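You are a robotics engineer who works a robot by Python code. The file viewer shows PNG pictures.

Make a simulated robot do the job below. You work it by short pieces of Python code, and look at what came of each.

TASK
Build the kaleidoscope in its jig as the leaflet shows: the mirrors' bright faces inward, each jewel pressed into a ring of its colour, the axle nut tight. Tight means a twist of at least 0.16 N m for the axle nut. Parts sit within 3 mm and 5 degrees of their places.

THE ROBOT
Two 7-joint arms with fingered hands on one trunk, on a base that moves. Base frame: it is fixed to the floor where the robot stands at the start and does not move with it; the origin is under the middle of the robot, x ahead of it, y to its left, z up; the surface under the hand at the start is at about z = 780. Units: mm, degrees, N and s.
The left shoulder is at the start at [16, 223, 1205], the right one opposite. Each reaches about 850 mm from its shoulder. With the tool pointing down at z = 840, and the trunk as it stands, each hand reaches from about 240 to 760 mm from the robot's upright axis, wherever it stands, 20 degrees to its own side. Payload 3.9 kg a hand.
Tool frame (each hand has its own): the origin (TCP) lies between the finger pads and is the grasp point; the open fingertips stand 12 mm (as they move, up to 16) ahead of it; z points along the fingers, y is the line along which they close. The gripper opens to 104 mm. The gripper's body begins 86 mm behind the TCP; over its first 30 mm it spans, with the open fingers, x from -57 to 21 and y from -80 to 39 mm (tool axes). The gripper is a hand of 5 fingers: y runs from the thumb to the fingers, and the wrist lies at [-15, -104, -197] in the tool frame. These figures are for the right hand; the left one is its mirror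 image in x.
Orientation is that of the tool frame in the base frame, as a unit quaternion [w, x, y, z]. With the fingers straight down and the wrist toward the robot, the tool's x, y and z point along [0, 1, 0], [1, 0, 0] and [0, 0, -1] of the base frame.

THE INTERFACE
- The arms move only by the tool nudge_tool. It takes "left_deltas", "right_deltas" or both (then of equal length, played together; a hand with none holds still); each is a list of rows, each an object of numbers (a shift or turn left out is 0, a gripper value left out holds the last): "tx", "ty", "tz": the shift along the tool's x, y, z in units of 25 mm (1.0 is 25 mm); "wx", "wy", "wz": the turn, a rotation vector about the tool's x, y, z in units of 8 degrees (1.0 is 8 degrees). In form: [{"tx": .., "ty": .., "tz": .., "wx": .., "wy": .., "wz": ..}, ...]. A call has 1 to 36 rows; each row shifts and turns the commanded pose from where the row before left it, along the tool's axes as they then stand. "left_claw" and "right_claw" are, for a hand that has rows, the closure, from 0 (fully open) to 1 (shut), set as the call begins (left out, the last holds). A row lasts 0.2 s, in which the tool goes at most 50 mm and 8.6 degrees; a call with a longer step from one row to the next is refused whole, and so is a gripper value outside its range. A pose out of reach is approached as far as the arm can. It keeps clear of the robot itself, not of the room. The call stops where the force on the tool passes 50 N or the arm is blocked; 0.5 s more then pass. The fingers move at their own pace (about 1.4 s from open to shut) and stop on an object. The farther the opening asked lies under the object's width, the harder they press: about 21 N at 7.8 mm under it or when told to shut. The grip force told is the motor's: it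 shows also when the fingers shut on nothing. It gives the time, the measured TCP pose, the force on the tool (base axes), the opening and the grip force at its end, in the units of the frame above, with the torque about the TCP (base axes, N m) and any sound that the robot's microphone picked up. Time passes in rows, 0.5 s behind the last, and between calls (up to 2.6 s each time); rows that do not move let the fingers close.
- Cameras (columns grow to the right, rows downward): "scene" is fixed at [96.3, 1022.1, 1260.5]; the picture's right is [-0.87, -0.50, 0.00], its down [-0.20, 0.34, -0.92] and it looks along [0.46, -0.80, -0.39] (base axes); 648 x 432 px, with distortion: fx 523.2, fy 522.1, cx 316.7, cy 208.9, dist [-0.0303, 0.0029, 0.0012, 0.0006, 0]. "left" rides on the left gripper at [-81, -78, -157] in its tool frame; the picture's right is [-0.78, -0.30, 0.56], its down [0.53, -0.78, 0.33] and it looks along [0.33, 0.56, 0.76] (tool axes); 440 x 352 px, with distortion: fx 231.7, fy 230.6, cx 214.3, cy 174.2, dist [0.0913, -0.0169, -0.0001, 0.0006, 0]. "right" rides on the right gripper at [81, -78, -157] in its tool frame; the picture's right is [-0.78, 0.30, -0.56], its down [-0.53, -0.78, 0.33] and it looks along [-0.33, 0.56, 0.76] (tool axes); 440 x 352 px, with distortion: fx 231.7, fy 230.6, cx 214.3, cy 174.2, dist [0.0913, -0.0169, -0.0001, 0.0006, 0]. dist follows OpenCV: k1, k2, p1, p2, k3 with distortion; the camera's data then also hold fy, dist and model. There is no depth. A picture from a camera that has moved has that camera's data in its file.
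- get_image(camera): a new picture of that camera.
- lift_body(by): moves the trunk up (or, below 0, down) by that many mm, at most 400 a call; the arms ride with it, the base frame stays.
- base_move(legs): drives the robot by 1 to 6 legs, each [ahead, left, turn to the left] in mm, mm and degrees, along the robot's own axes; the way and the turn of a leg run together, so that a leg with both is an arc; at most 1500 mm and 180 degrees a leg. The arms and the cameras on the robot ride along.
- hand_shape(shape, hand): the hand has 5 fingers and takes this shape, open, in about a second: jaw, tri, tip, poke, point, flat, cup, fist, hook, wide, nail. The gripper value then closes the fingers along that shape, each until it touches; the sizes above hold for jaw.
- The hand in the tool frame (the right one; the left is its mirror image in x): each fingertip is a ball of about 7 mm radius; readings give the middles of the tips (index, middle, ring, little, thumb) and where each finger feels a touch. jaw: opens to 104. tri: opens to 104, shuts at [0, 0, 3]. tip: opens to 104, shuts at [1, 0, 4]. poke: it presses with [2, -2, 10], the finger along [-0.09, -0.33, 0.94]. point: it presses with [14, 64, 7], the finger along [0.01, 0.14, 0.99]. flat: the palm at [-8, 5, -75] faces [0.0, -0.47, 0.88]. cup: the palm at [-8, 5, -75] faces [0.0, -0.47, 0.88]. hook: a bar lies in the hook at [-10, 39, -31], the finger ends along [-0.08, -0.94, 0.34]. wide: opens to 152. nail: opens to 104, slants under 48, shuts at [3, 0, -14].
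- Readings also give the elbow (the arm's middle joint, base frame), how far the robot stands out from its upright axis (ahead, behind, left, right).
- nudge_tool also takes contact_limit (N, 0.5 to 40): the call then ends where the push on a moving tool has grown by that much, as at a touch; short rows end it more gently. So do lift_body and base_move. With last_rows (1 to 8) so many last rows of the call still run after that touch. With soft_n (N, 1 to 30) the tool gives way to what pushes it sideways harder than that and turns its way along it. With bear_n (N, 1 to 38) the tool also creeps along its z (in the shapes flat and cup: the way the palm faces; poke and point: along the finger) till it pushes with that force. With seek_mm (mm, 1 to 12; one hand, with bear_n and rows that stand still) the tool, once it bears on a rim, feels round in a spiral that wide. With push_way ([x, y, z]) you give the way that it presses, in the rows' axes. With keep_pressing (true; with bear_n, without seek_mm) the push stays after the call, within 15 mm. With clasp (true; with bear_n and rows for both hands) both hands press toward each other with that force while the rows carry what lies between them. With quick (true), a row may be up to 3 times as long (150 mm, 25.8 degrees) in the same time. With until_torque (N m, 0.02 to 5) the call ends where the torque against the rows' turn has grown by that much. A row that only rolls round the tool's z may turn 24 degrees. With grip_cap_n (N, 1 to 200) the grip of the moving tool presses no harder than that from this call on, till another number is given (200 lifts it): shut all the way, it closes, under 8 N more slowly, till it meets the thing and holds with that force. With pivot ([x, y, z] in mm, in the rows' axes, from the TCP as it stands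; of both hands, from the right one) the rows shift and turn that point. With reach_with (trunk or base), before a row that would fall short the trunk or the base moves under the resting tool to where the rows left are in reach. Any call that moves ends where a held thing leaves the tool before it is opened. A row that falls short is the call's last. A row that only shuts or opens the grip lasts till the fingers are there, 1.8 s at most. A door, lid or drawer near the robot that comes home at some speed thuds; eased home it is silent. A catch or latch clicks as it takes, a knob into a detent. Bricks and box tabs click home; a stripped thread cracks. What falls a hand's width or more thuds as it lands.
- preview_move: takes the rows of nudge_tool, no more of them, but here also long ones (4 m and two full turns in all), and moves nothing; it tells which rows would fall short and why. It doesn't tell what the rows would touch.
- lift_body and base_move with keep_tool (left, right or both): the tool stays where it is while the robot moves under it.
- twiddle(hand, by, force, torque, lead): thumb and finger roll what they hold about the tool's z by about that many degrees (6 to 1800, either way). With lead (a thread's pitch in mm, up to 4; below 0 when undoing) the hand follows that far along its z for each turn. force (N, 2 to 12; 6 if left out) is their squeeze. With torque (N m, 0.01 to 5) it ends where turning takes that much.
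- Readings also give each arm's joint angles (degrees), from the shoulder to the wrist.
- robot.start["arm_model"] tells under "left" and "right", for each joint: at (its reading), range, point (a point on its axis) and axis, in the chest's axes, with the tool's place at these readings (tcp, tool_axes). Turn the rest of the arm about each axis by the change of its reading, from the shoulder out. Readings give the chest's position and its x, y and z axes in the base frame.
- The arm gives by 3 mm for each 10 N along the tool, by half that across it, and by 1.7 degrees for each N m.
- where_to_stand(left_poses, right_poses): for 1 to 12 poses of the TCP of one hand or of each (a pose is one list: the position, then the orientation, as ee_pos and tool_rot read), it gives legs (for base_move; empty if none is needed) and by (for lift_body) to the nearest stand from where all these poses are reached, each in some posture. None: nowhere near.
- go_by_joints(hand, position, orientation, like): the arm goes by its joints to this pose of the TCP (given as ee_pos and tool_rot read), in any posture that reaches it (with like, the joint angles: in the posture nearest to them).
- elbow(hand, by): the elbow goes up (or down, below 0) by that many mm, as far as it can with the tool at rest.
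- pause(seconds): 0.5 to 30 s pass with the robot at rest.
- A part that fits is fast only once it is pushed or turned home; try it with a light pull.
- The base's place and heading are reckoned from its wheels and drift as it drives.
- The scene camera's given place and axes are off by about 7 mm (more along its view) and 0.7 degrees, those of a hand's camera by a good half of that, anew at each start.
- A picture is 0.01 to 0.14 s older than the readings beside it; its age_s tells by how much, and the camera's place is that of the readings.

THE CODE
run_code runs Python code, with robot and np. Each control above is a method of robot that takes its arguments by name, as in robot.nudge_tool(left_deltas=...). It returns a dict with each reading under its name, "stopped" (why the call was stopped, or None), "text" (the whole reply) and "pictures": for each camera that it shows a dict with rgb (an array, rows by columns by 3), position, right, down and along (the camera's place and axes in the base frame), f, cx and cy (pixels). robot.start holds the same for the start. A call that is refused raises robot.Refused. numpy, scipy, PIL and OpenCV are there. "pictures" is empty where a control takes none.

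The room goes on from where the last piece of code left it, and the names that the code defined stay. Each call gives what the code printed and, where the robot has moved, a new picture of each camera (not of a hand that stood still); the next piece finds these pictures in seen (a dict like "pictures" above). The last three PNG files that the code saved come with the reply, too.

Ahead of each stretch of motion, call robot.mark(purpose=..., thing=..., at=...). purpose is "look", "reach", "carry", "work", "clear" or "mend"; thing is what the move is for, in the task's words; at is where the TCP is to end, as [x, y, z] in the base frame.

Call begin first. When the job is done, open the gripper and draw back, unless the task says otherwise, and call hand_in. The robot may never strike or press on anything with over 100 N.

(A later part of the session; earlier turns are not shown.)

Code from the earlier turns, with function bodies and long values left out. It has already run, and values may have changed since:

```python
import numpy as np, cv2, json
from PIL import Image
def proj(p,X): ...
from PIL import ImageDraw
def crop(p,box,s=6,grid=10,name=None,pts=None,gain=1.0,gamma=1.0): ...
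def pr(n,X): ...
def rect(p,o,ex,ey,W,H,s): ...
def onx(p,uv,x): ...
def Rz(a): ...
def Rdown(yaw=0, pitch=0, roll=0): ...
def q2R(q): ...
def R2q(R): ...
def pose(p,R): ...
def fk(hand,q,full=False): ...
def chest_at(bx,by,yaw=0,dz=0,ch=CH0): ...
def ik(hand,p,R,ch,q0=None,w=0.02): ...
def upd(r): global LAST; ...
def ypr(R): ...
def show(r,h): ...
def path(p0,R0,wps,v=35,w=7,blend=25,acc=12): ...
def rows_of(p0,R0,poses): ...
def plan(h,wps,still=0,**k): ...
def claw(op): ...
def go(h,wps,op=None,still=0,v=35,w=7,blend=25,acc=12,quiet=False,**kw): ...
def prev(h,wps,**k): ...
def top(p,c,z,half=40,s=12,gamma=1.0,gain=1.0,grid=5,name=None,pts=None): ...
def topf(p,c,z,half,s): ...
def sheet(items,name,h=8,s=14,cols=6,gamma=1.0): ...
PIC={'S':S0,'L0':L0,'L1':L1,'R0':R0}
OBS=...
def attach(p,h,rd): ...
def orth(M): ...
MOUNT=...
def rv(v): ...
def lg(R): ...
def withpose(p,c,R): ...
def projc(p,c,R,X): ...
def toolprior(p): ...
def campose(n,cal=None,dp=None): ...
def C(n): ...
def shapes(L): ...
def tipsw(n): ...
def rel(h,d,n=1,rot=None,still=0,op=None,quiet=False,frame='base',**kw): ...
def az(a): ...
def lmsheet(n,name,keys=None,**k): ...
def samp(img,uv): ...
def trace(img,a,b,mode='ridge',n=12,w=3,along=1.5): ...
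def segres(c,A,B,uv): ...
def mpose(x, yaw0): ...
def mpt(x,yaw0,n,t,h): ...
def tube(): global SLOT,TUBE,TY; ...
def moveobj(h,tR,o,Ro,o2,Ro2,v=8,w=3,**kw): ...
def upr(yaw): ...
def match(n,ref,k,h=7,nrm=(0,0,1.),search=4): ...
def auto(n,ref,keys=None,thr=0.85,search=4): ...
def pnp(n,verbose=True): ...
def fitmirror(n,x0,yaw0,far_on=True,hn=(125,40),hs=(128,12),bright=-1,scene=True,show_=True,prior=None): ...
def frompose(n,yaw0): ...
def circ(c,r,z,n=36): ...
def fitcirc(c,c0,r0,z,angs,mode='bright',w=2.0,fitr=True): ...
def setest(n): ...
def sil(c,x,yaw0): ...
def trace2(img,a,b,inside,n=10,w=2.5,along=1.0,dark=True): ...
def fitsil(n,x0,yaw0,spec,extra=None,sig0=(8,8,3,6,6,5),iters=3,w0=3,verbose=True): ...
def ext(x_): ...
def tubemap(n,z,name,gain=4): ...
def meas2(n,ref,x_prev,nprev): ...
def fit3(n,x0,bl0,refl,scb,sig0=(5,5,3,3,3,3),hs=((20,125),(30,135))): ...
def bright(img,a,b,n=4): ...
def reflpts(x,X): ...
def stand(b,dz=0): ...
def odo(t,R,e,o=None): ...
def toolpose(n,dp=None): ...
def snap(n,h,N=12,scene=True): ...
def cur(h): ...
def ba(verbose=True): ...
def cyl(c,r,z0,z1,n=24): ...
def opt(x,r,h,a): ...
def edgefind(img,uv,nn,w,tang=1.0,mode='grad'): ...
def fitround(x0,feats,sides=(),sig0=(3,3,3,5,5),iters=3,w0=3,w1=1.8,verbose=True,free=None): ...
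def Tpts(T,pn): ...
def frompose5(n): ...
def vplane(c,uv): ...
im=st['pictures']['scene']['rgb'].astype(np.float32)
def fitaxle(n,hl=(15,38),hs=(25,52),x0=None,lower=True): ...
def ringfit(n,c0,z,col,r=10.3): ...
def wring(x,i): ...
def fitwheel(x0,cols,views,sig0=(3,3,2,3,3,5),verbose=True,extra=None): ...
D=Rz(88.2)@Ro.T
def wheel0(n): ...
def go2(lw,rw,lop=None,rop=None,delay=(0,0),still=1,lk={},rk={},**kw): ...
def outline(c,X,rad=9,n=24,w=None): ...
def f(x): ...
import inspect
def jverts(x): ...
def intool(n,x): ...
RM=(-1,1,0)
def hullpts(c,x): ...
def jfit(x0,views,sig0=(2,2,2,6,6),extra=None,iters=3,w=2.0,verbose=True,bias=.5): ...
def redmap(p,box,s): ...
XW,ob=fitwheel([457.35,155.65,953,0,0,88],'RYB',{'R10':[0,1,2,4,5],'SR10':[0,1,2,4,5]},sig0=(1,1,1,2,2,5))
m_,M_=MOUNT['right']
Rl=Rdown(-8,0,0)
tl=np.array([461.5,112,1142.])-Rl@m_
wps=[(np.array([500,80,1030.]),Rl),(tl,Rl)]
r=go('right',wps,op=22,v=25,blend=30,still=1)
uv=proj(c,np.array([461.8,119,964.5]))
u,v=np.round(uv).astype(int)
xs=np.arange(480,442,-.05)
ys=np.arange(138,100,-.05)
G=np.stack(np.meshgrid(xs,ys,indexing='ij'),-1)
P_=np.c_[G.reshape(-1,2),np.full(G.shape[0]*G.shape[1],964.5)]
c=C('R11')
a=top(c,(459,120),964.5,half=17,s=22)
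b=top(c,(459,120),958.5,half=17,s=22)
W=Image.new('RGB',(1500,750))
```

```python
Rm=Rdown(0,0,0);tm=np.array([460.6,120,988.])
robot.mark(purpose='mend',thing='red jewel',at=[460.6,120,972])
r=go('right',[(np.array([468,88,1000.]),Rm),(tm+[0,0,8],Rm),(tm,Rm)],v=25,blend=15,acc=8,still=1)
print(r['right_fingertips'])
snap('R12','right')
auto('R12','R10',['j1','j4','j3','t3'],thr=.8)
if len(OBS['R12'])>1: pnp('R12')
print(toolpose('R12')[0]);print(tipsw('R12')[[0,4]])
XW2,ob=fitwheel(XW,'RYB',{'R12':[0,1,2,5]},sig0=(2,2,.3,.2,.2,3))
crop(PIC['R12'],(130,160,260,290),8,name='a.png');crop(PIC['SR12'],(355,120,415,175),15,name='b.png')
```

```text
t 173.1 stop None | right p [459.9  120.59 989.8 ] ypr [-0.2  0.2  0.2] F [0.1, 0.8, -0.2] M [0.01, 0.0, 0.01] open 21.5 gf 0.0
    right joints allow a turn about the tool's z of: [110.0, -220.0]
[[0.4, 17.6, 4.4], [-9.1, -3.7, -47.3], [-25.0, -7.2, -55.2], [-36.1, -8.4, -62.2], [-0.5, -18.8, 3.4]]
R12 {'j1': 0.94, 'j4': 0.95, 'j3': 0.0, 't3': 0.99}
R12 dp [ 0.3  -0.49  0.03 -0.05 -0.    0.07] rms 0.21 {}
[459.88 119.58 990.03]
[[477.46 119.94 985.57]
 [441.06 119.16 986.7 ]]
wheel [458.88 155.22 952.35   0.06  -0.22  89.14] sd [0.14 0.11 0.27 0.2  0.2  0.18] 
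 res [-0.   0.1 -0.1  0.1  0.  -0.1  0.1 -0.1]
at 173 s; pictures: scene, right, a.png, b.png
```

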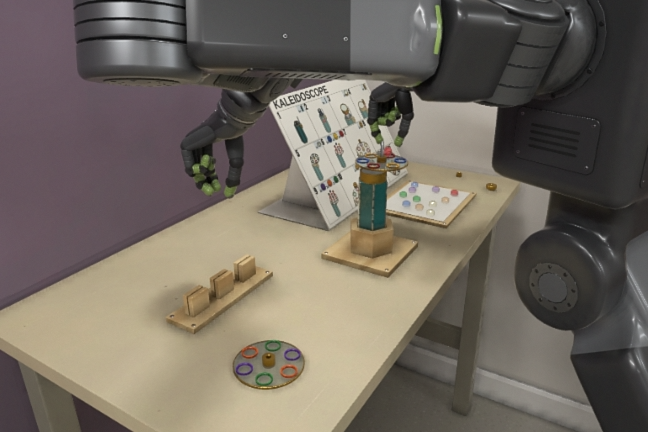

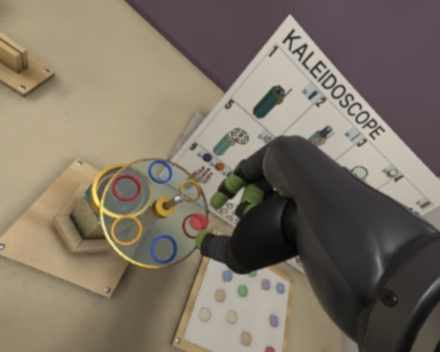

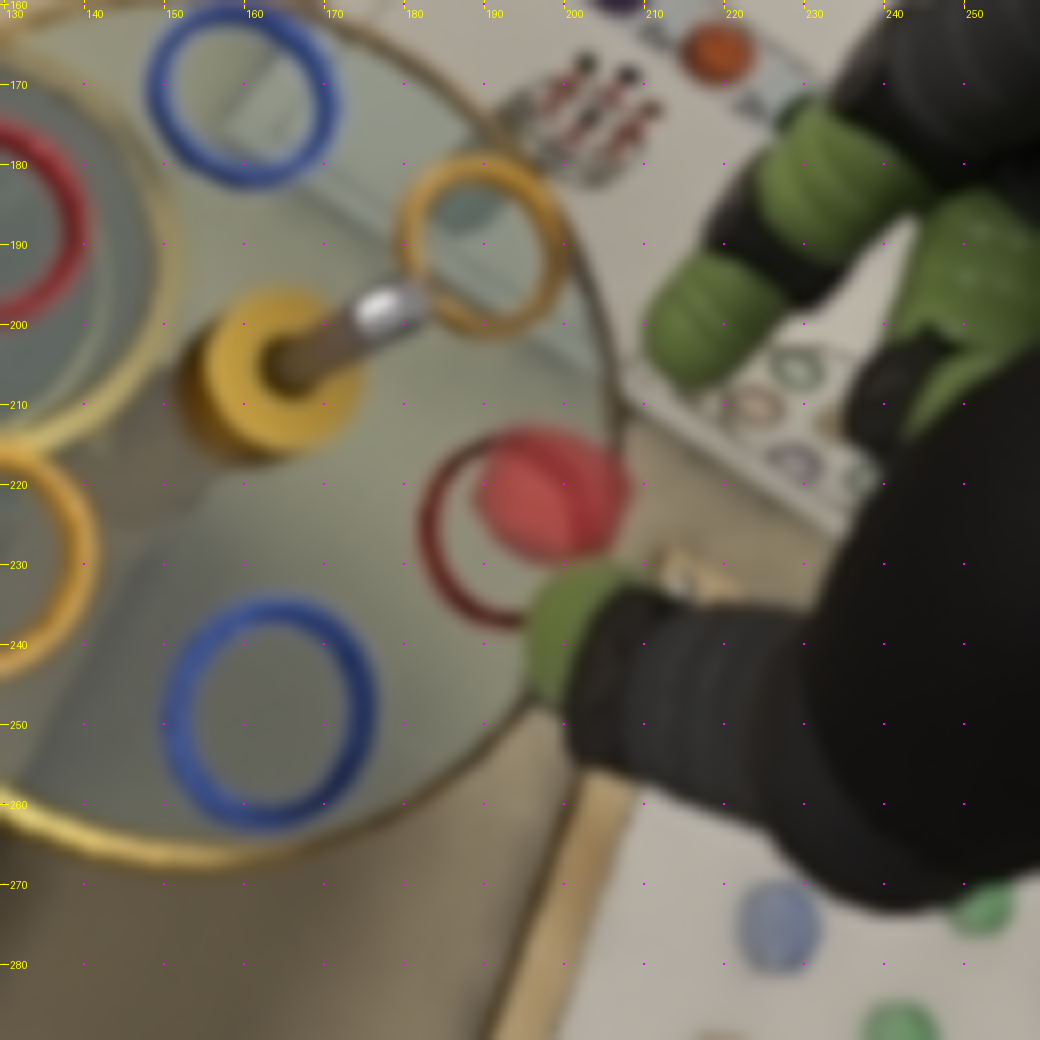

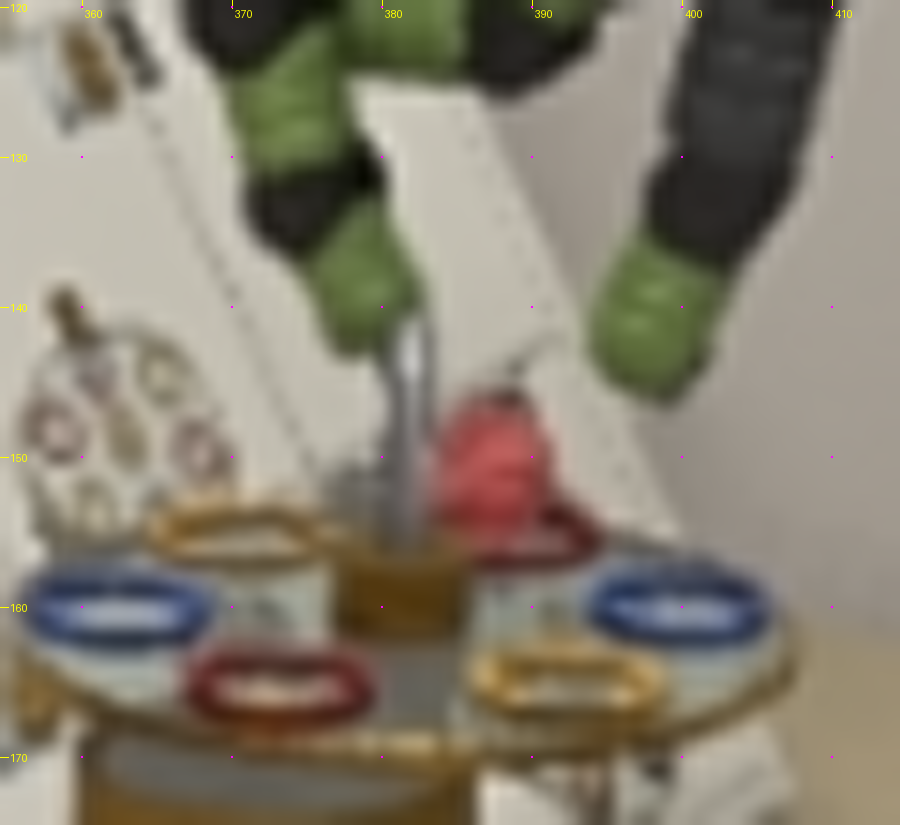

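```python
r=rel('right',[0.3,0.2,-17.5],n=8,contact_limit=1.2)
print(r['right_fingertips'])
snap('R13','right');auto('R13','R12',['j1','j4','t3'],thr=.8);pnp('R13')
print(toolpose('R13')[0]);print(tipsw('R13')[[0,4]])
crop(PIC['R13'],(170,180,250,260),12,name='a.png');crop(PIC['SR13'],(365,130,410,170),20,name='b.png')
```

```text
t 175.1 stop None | right p [462.31 119.31 972.9 ] ypr [-0.3  0.3  0.2] F [0.1, 0.7, -0.2] M [-0.01, -0.03, -0.04] open 21.5 gf 0.1
    right joints allow a turn about the tool's z of: [110.0, -220.0]
[[0.4, 17.6, 4.4], [-9.1, -3.7, -47.3], [-25.0, -7.2, -55.2], [-36.1, -8.4, -62.2], [-0.5, -18.8, 3.4]]
R13 {'j1': 0.98, 'j4': 0.96, 't3': 0.98}
R13 dp [-0.13  0.06 -0.25 -0.02  0.02  0.04] rms 0.19 {}
[461.13 119.77 972.53]
[[478.7  120.1  968.04]
 [442.31 119.36 969.23]]
at 175 s; pictures: scene, right, a.png, b.png
```

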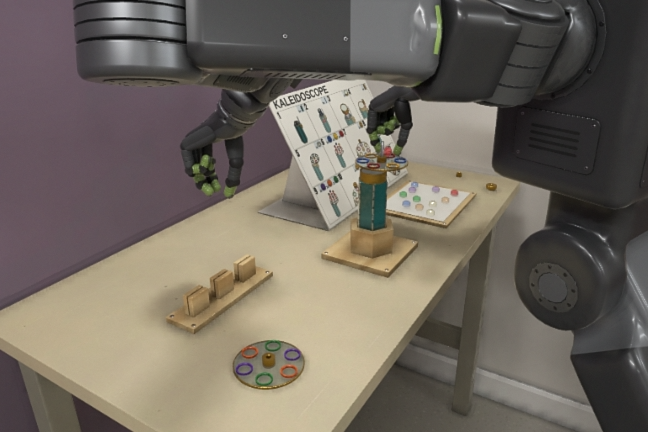

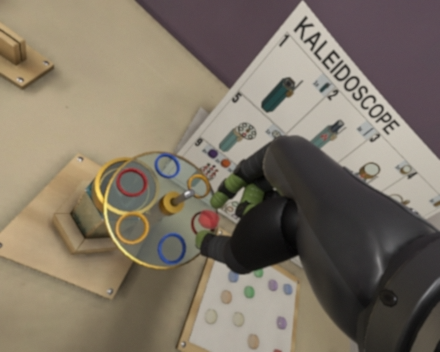

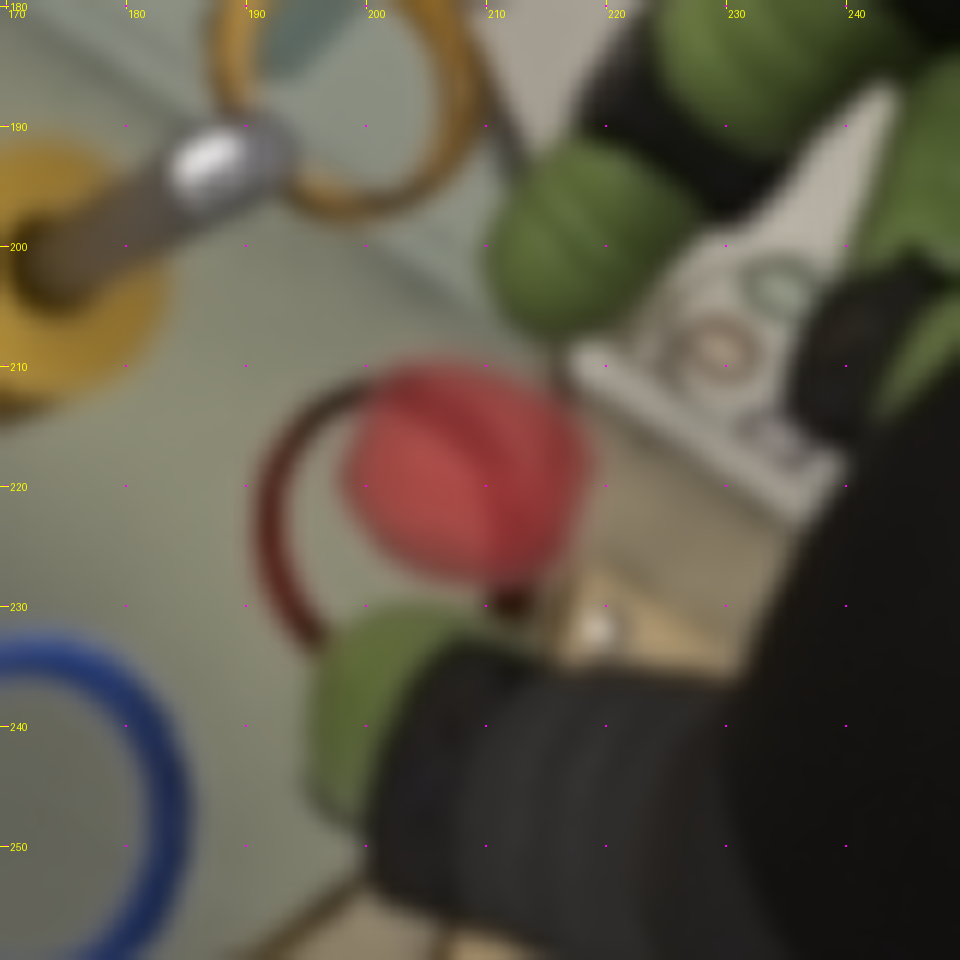

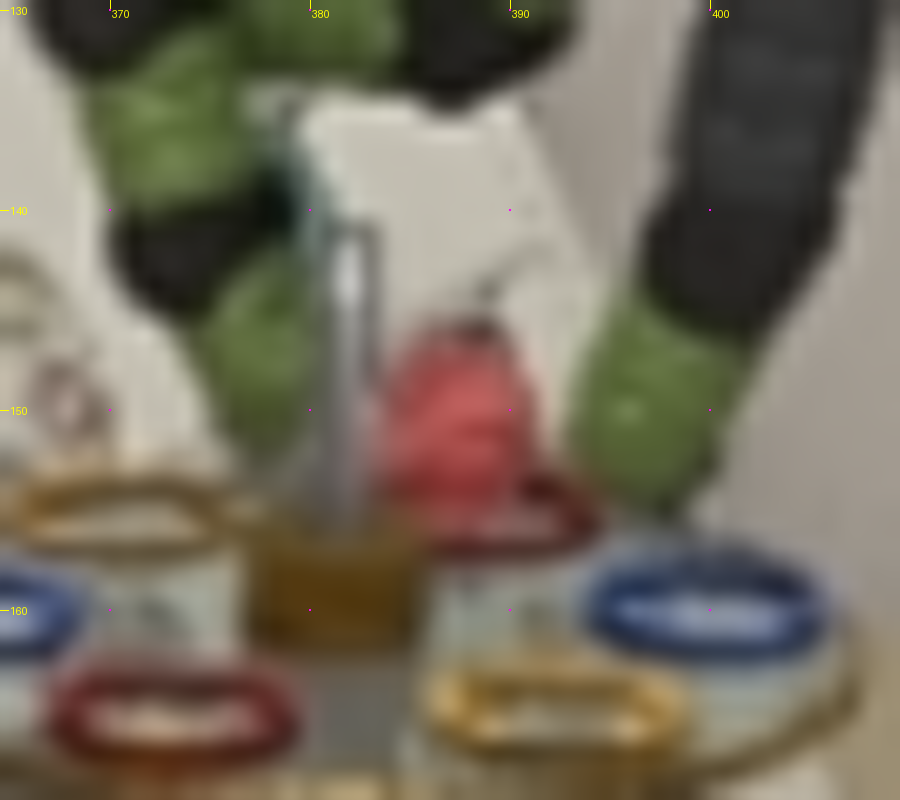

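```python
r=rel('right',[0,0,-0.6],n=1,still=6,op=0,grip_cap_n=4)
print(r['right_fingertips'])
snap('R14','right')
crop(PIC['R14'],(170,180,250,260),12,name='a.png');crop(PIC['SR14'],(365,130,410,170),20,name='b.png')
```

```text
t 177.3 stop None | right p [462.51 119.71 972.4 ] ypr [-0.2  0.2  0.2] F [-0.3, -0.6, -0.2] M [0.04, -0.01, 0.0] open 10.4 gf 4.4
    right_touch: [[1.7, 5.8, 2.4], -, -, -, [0.1, -5.4, 2.6]]
    right joints allow a turn about the tool's z of: [110.0, -220.0]
[[1.1, 10.2, 3.7], [-9.6, -3.4, -54.8], [-24.7, -6.0, -62.3], [-35.2, -7.3, -68.8], [0.2, -10.1, 3.3]]
at 177 s; pictures: scene, right, a.png, b.png
```

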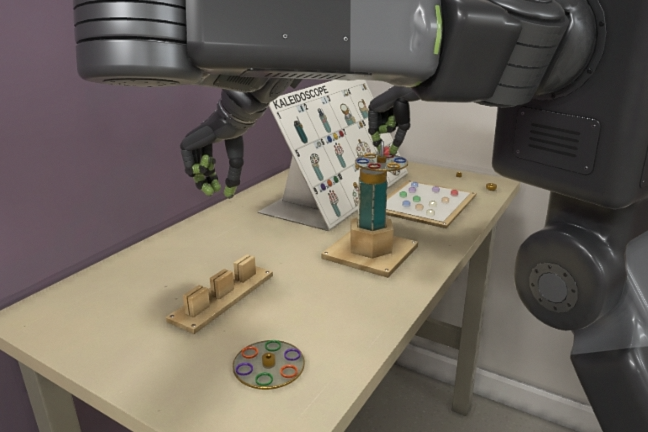

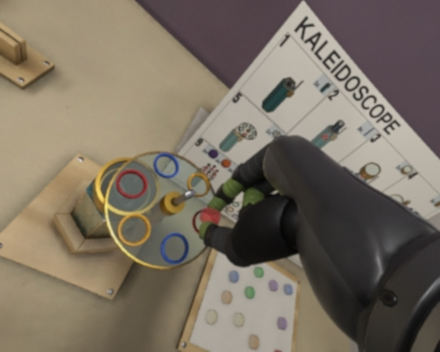

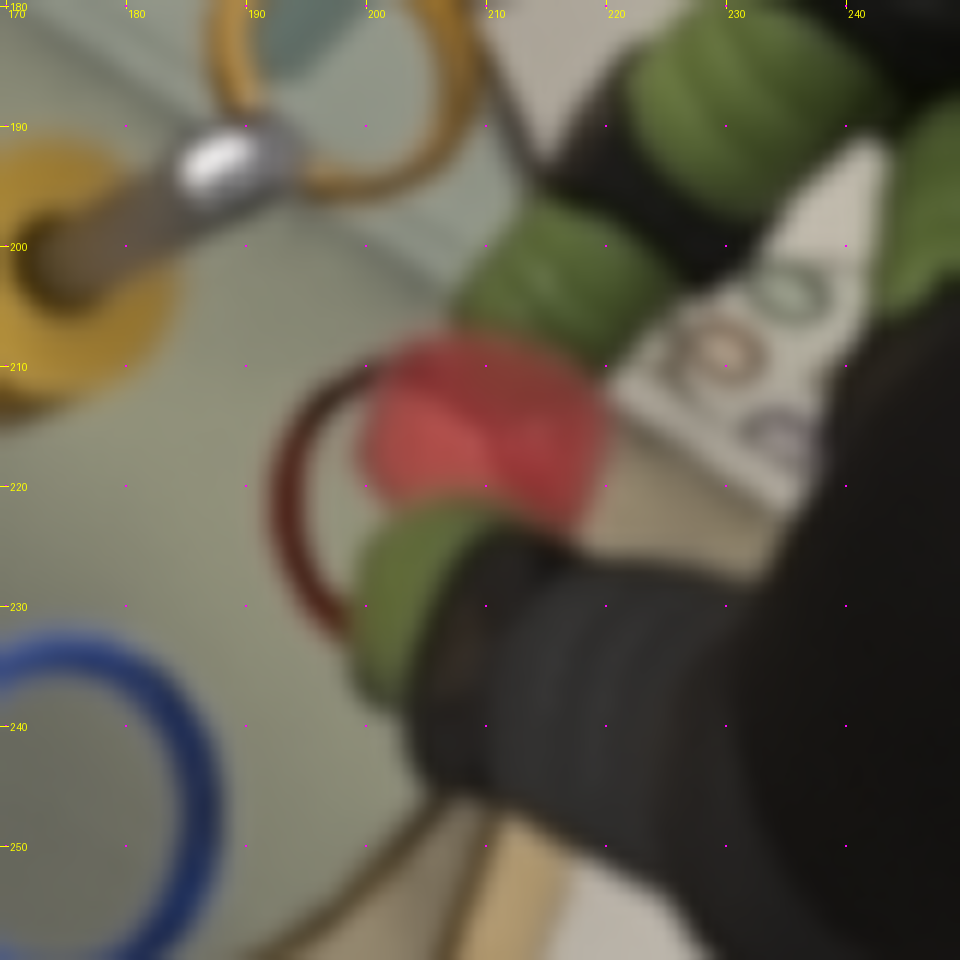

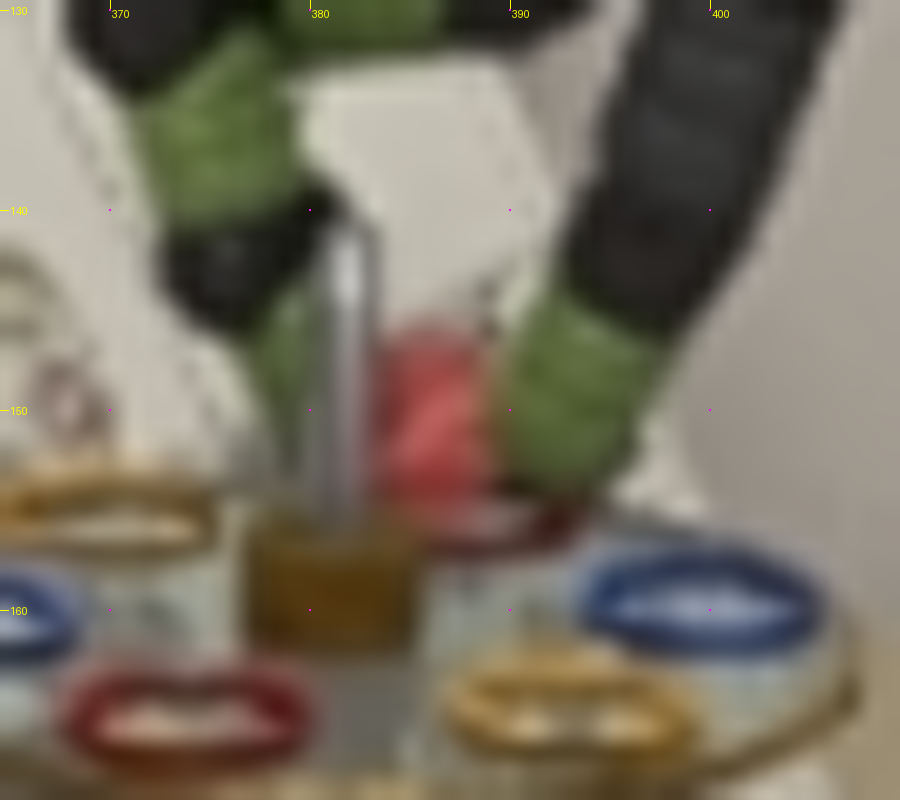

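```python
robot.mark(purpose='mend',thing='red jewel',at=[434,-128,806])
r=rel('right',[0,0,12],n=3)
ok=r['right_opening']>9
print(r['right_fingertips'])
snap('R15','right')
W=Image.new('RGB',(1200,600));W.paste(crop(PIC['R14'],(185,190,235,240),12),(0,0));W.paste(crop(PIC['R15'],(185,190,235,240),12),(600,0));W.save('a.png')
```

```text
t 178.4 stop None | right p [460.6 120.4 983.2] ypr [-0.2  0.2  0.2] F [1.0, 0.1, -1.1] M [-0.02, 0.01, 0.03] open 10.4 gf 4.3
    right_touch: [[1.2, 5.9, 3.1], -, -, -, [0.4, -5.8, 2.9]]
    right joints allow a turn about the tool's z of: [110.0, -220.0]
[[1.1, 10.2, 3.7], [-9.6, -3.4, -54.8], [-24.7, -6.0, -62.3], [-35.2, -7.3, -68.8], [0.2, -10.1, 3.3]]
at 178 s; pictures: scene, right, a.png
```

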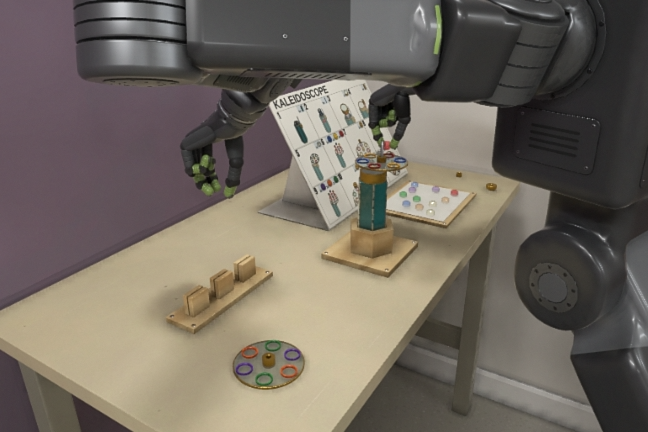

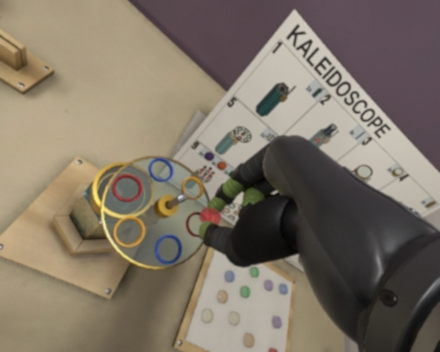

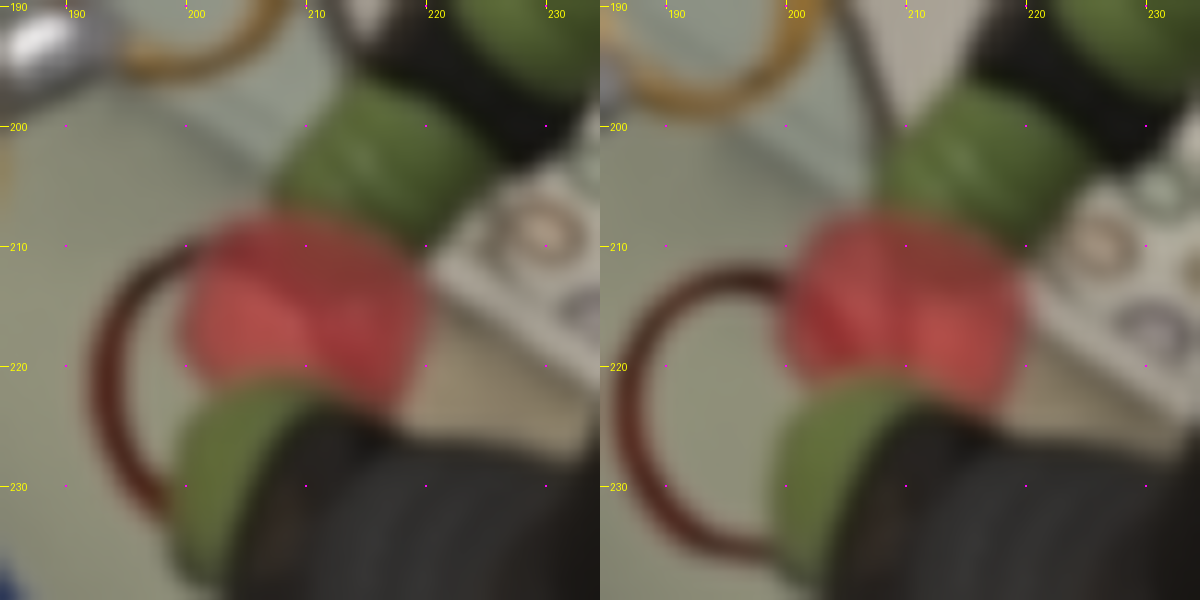

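```python
r=go('right',[(np.array([456,75,985.]),Rm),(np.array([436,-120,860.]),Rm),(np.array([434,-128,814.]),Rm)],v=28,blend=35,acc=8)
if not r['stopped']:
    r=rel('right',[0,0,-12],n=6,contact_limit=1.2)
snap('R16','right')
print(toolpose('R16')[0])
crop(PIC['R16'],(150,160,270,280),8,name='a.png');crop(PIC['SR16'],(410,165,460,210),18,name='b.png')
```

```text
t 182.4 stop None | right p [ 435.68 -128.42  812.4 ] ypr [ 0.3 -0.4  0.1] F [0.3, -0.4, 0.4] M [-0.01, 0.02, 0.05] open 10.4 gf 3.5
    right_touch: [[1.5, 5.9, 3.1], -, -, -, [-0.4, -5.1, 3.9]]
    right joints allow a turn about the tool's z of: [100.0, -180.0]
t 184.4 stop stopped in row 6 (right hand): the force on the tool changed by as much as was asked; the commanded pose now lies on the row's line, as far along as the tool got | right p [ 437.98 -128.6   802.5 ] ypr [ 0.3 -0.4  0.1] F [-0.3, -0.4, 0.4] M [-0.01, 0.0, -0.02] open 10.9 gf 4.0
    right_touch: [[0.7, 6.2, 2.6], -, -, -, [0.6, -5.2, 2.6]]
    right joints allow a turn about the tool's z of: [100.0, -180.0]
    stopped in row 6 (right hand): the force on the tool changed by as much as was asked; the commanded pose now lies on the row's line, as far along as the tool got
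[ 438.13 -128.41  803.46]
at 184 s; pictures: scene, right, a.png, b.png
```

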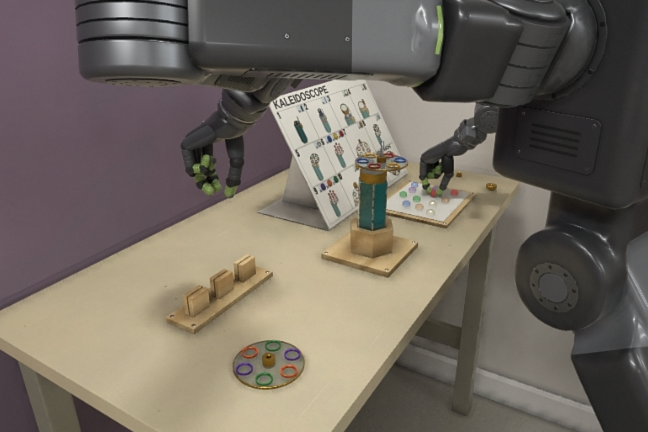

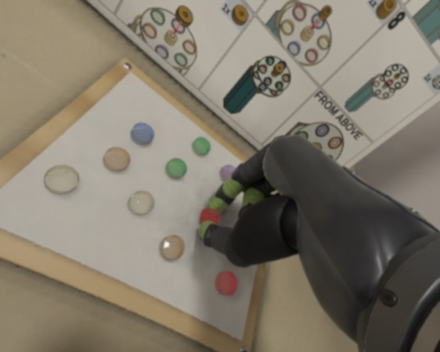

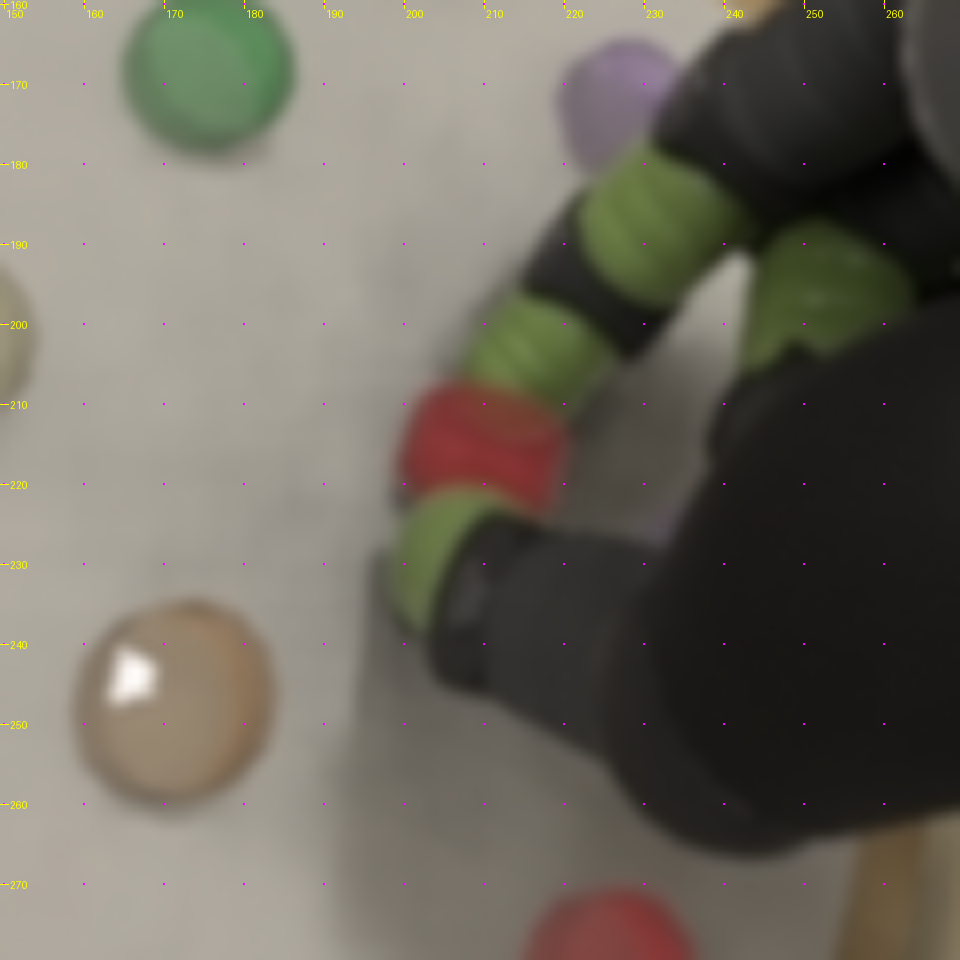

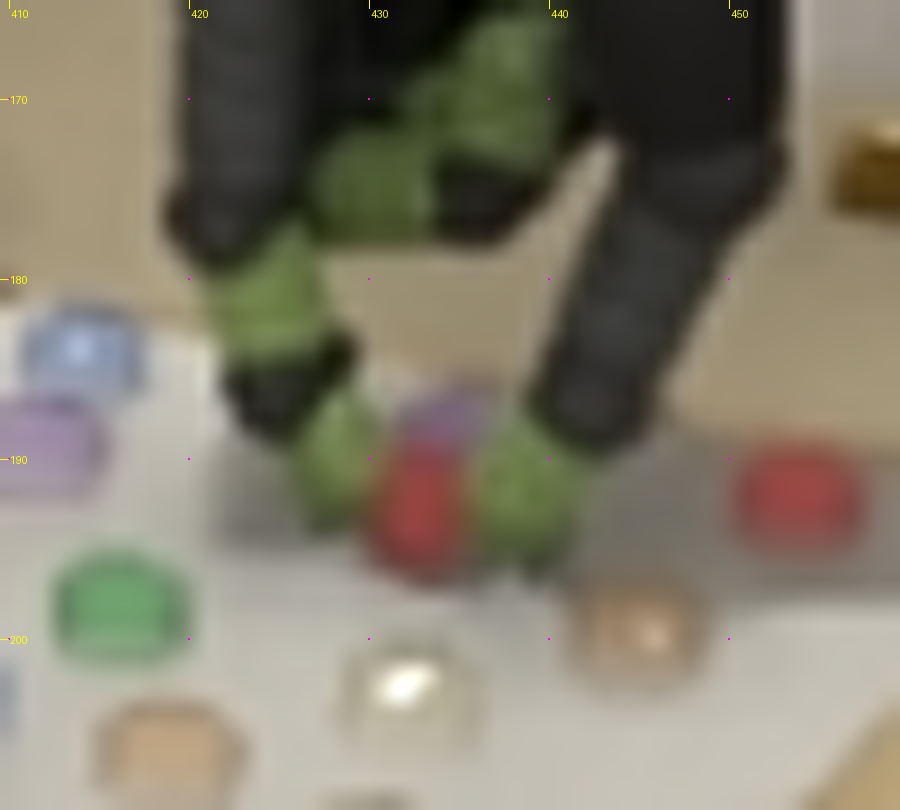

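```python
def seq(h,steps,op=None,quiet=False,**kw):
    """steps: list of (shift in base frame, rows)"""
    p,R=cur(h);rows=[]
    for d,n in steps:
        t=R.T@np.array(d,float)/25/n;rows+=[dict(tx=float(t[0]),ty=float(t[1]),tz=float(t[2])) for _ in range(n)]
    a={h+'_deltas':rows}
    if op is not None:a[h+'_claw']=claw(op)
    r=upd(robot.nudge_tool(**a,**kw))
    if not quiet: show(r,h)
    return r
robot.mark(purpose='mend',thing='red jewel',at=[457,-128,811])
r=seq('right',[([0,0,0],3),([8,0,3.5],2),([11.5,0,4],4)],op=28)
snap('R17','right');print(toolpose('R17')[0]);print(tipsw('R17')[[0,4]])
crop(PIC['R17'],(150,160,270,280),8,name='a.png');crop(PIC['SR17'],(410,165,460,210),18,name='b.png')
```

```text
t 187.7 stop None | right p [ 456.59 -128.75  811.2 ] ypr [ 0.3 -0.5  0. ] F [0.4, 0.0, 0.7] M [0.02, -0.02, -0.01] open 29.0 gf 0.1
    right joints allow a turn about the tool's z of: [100.0, -170.0]
[ 456.37 -129.27  811.51]
[[ 477.61 -129.37  807.57]
 [ 434.39 -128.38  808.23]]
at 188 s; pictures: scene, right, a.png, b.png
```

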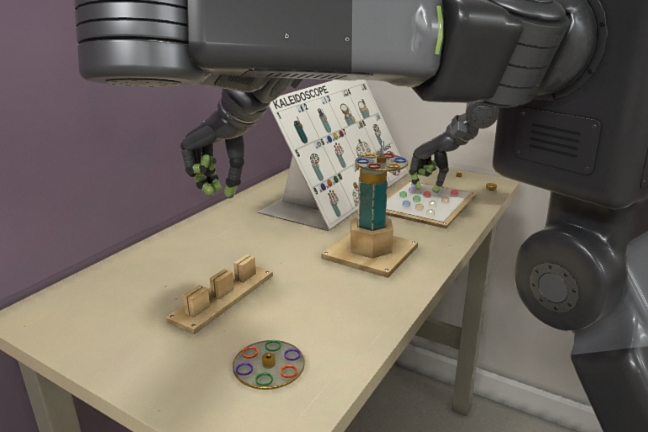

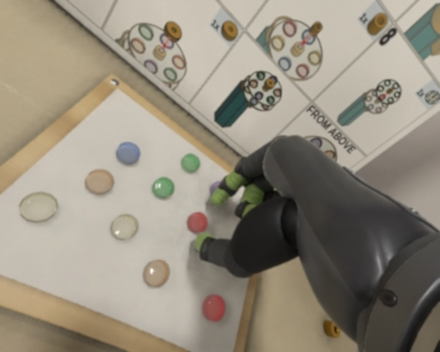

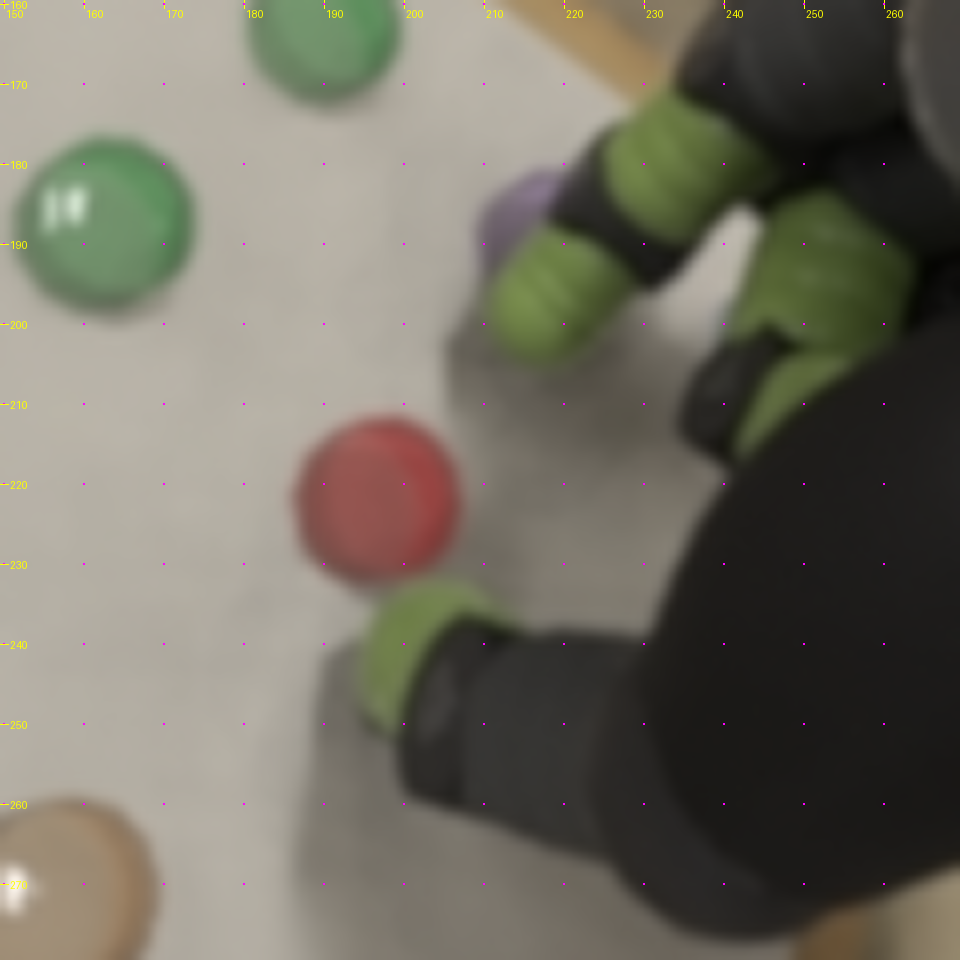

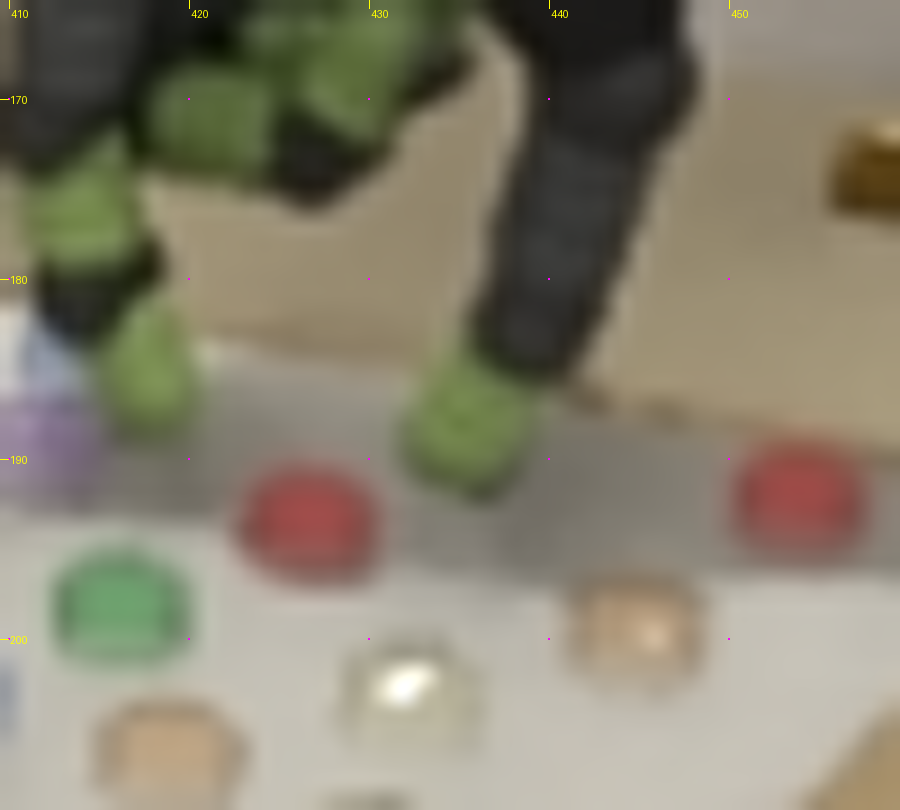

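```python
JH=[8.8,8.4,4.5,11.2]
def jverts(x):
    an=np.arange(0,360,7.5);return np.r_[opt(x,JH[0],0,an),opt(x,JH[0],JH[1],an),opt(x,JH[2],JH[3],an)]
auto('R17','R4',['t5'],thr=.8);pnp('R17');auto('R16','R4',['t5'],thr=.8);pnp('R16')
for b in(.3,.6):
    x17,T=jfit([455,-125,790,0,0],[('R17',[a for a in range(0,360,20) if not 40<a<90],RM,.3),('SR17',range(0,360,30),RM,.3)],sig0=(4,4,3,.1,.1),bias=b);print(intool('R17',x17))
    x5,T=jfit([443.4,-124.2,790,0,0],[('R5',range(0,360,20),RM,.3),('SR5',range(0,360,30),RM,.3)],sig0=(4,4,3,.1,.1),bias=b);print(intool('R5',x5))
print(toolpose('R17')[0],toolpose('R16')[0])
```

```text
R17 {'t5': 0.98}
R17 dp [ 0.59  1.2   0.79  0.04 -0.02  0.  ] rms 0.44 {'t5': [-0.1, -0.6]}
R16 {'t5': 0.97}
R16 dp [ 0.45  0.85  0.68  0.03 -0.02  0.01] rms 0.34 {}
jewel [ 454.16 -123.35  789.96    0.      0.  ] sd [0.3  0.3  0.56 0.1  0.1 ]
   res [0.9 0.6 0.5 0.7 0.7 0.5 0.4 0.3 0.2 0.2 0.1 0.  0.1 0.3 0.5 0.6]
   res [-0.1  0.2  0.4  0.4  0.6  0.8  0.4  0.7  0.5  0.3 -0.1  0.1]
(array([ 4.72, -2.97, 22.32]), array([ 0.  ,  0.01, -1.  ]))
jewel [ 443.77 -124.64  789.58    0.      0.  ] sd [0.29 0.39 0.56 0.1  0.1 ]
   res [1.  0.6 0.4 0.2 0.5 0.4 0.4 0.3 0.3 0.3 0.3 0.3 0.2 0.1 0.4 0.4 0.6 0.7]
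   res [-0.2  0.3  0.5  0.5  0.7  0.8  0.4  0.4  0.1  0.2 -0.1  0.1]
(array([ 0.04,  1.25, 13.38]), array([ 0.  ,  0.04, -1.  ]))
jewel [ 453.93 -122.85  790.63    0.      0.  ] sd [0.24 0.23 0.44 0.1  0.1 ]
   res [ 0.3  0.2  0.1  0.4  0.4  0.3  0.2  0.1  0.2  0.1  0.  -0.   0.   0.1  0.2  0.3]
   res [-0.3 -0.1  0.  -0.1  0.2  0.4  0.1  0.5  0.3  0.1 -0.2 -0. ]
(array([ 5.22, -3.19, 21.65]), array([ 0.  ,  0.01, -1.  ]))
jewel [ 443.34 -123.96  790.52    0.      0.  ] sd [0.21 0.29 0.43 0.1  0.1 ]
   res [ 0.6  0.2  0.1 -0.1  0.2  0.2  0.2  0.1  0.2  0.3  0.2  0.2  0.  -0.1  0.1  0.1  0.2  0.3]
   res [-0.4  0.   0.1 -0.   0.2  0.3 -0.   0.2 -0.   0.1 -0.1  0. ]
(array([ 0.64,  0.74, 12.42]), array([ 0.  ,  0.04, -1.  ]))
[ 456.97 -128.07  812.3 ] [ 438.58 -127.56  804.14]
at 188 s; pictures: none, as the robot has not moved
```

```python
robot.mark(purpose='reach',thing='red jewel',at=[454,-123,802])
r=seq('right',[([-3.0,4.6,-3],2),([0,0.4,-5.5],2)])
r=rel('right',[0,0,0],n=1,still=3,bear_n=3)
print(r['right_fingertips'])
snap('R18','right');auto('R18','R4',['t5'],thr=.8);pnp('R18');print(toolpose('R18')[0])
x18,T=jfit(x17,[('R18',[a for a in range(0,360,20)],RM,.3),('SR18',range(30,151,30),RM,.3)],sig0=(4,4,1,.1,.1),bias=.7);print(intool('R18',x18))
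crop(PIC['R18'],(170,180,250,260),12,name='a.png');crop(PIC['SR18'],(410,175,445,205),24,name='b.png')
```

```text
t 188.8 stop None | right p [ 453.04 -123.08  804.5 ] ypr [ 0.3 -0.4  0.1] F [0.4, 0.2, 0.1] M [0.0, 0.0, -0.01] open 29.0 gf 0.0
    right joints allow a turn about the tool's z of: [140.0, -170.0]
t 189.8 stop None | right p [ 453.64 -123.47  802.9 ] ypr [ 0.3 -0.5  0. ] F [-1.1, -0.8, 5.3] M [0.01, 0.14, 0.03] open 29.4 gf 0.1
    right_touch: [-, -, -, -, [3.4, -25.0, 12.0]]
    right joints allow a turn about the tool's z of: [150.0, -170.0]
[[-0.2, 21.2, 4.1], [-7.6, -4.7, -47.1], [-25.0, -6.9, -55.1], [-37.3, -8.3, -61.7], [1.0, -22.0, 3.1]]
R18 {'t5': 0.98}
R18 dp [ 0.27  1.4   0.5   0.03 -0.02  0.02] rms 0.34 {}
[ 453.92 -122.41  803.  ]
jewel [ 453.81 -123.17  790.82    0.      0.  ] sd [0.27 0.28 0.52 0.1  0.1 ]
   res [ 0.1  0.1  0.  -0.1 -0.3 -0.3 -0.   0.2  0.1  0.1  0.  -0.1 -0.1 -0.3 -0.2 -0.1  0.   0.1]
   res [-0.2 -0.1 -0.3  0.1  0.2]
(array([-0.77, -0.22, 12.17]), array([ 0.  ,  0.01, -1.  ]))
at 190 s; pictures: scene, right, a.png, b.png
```

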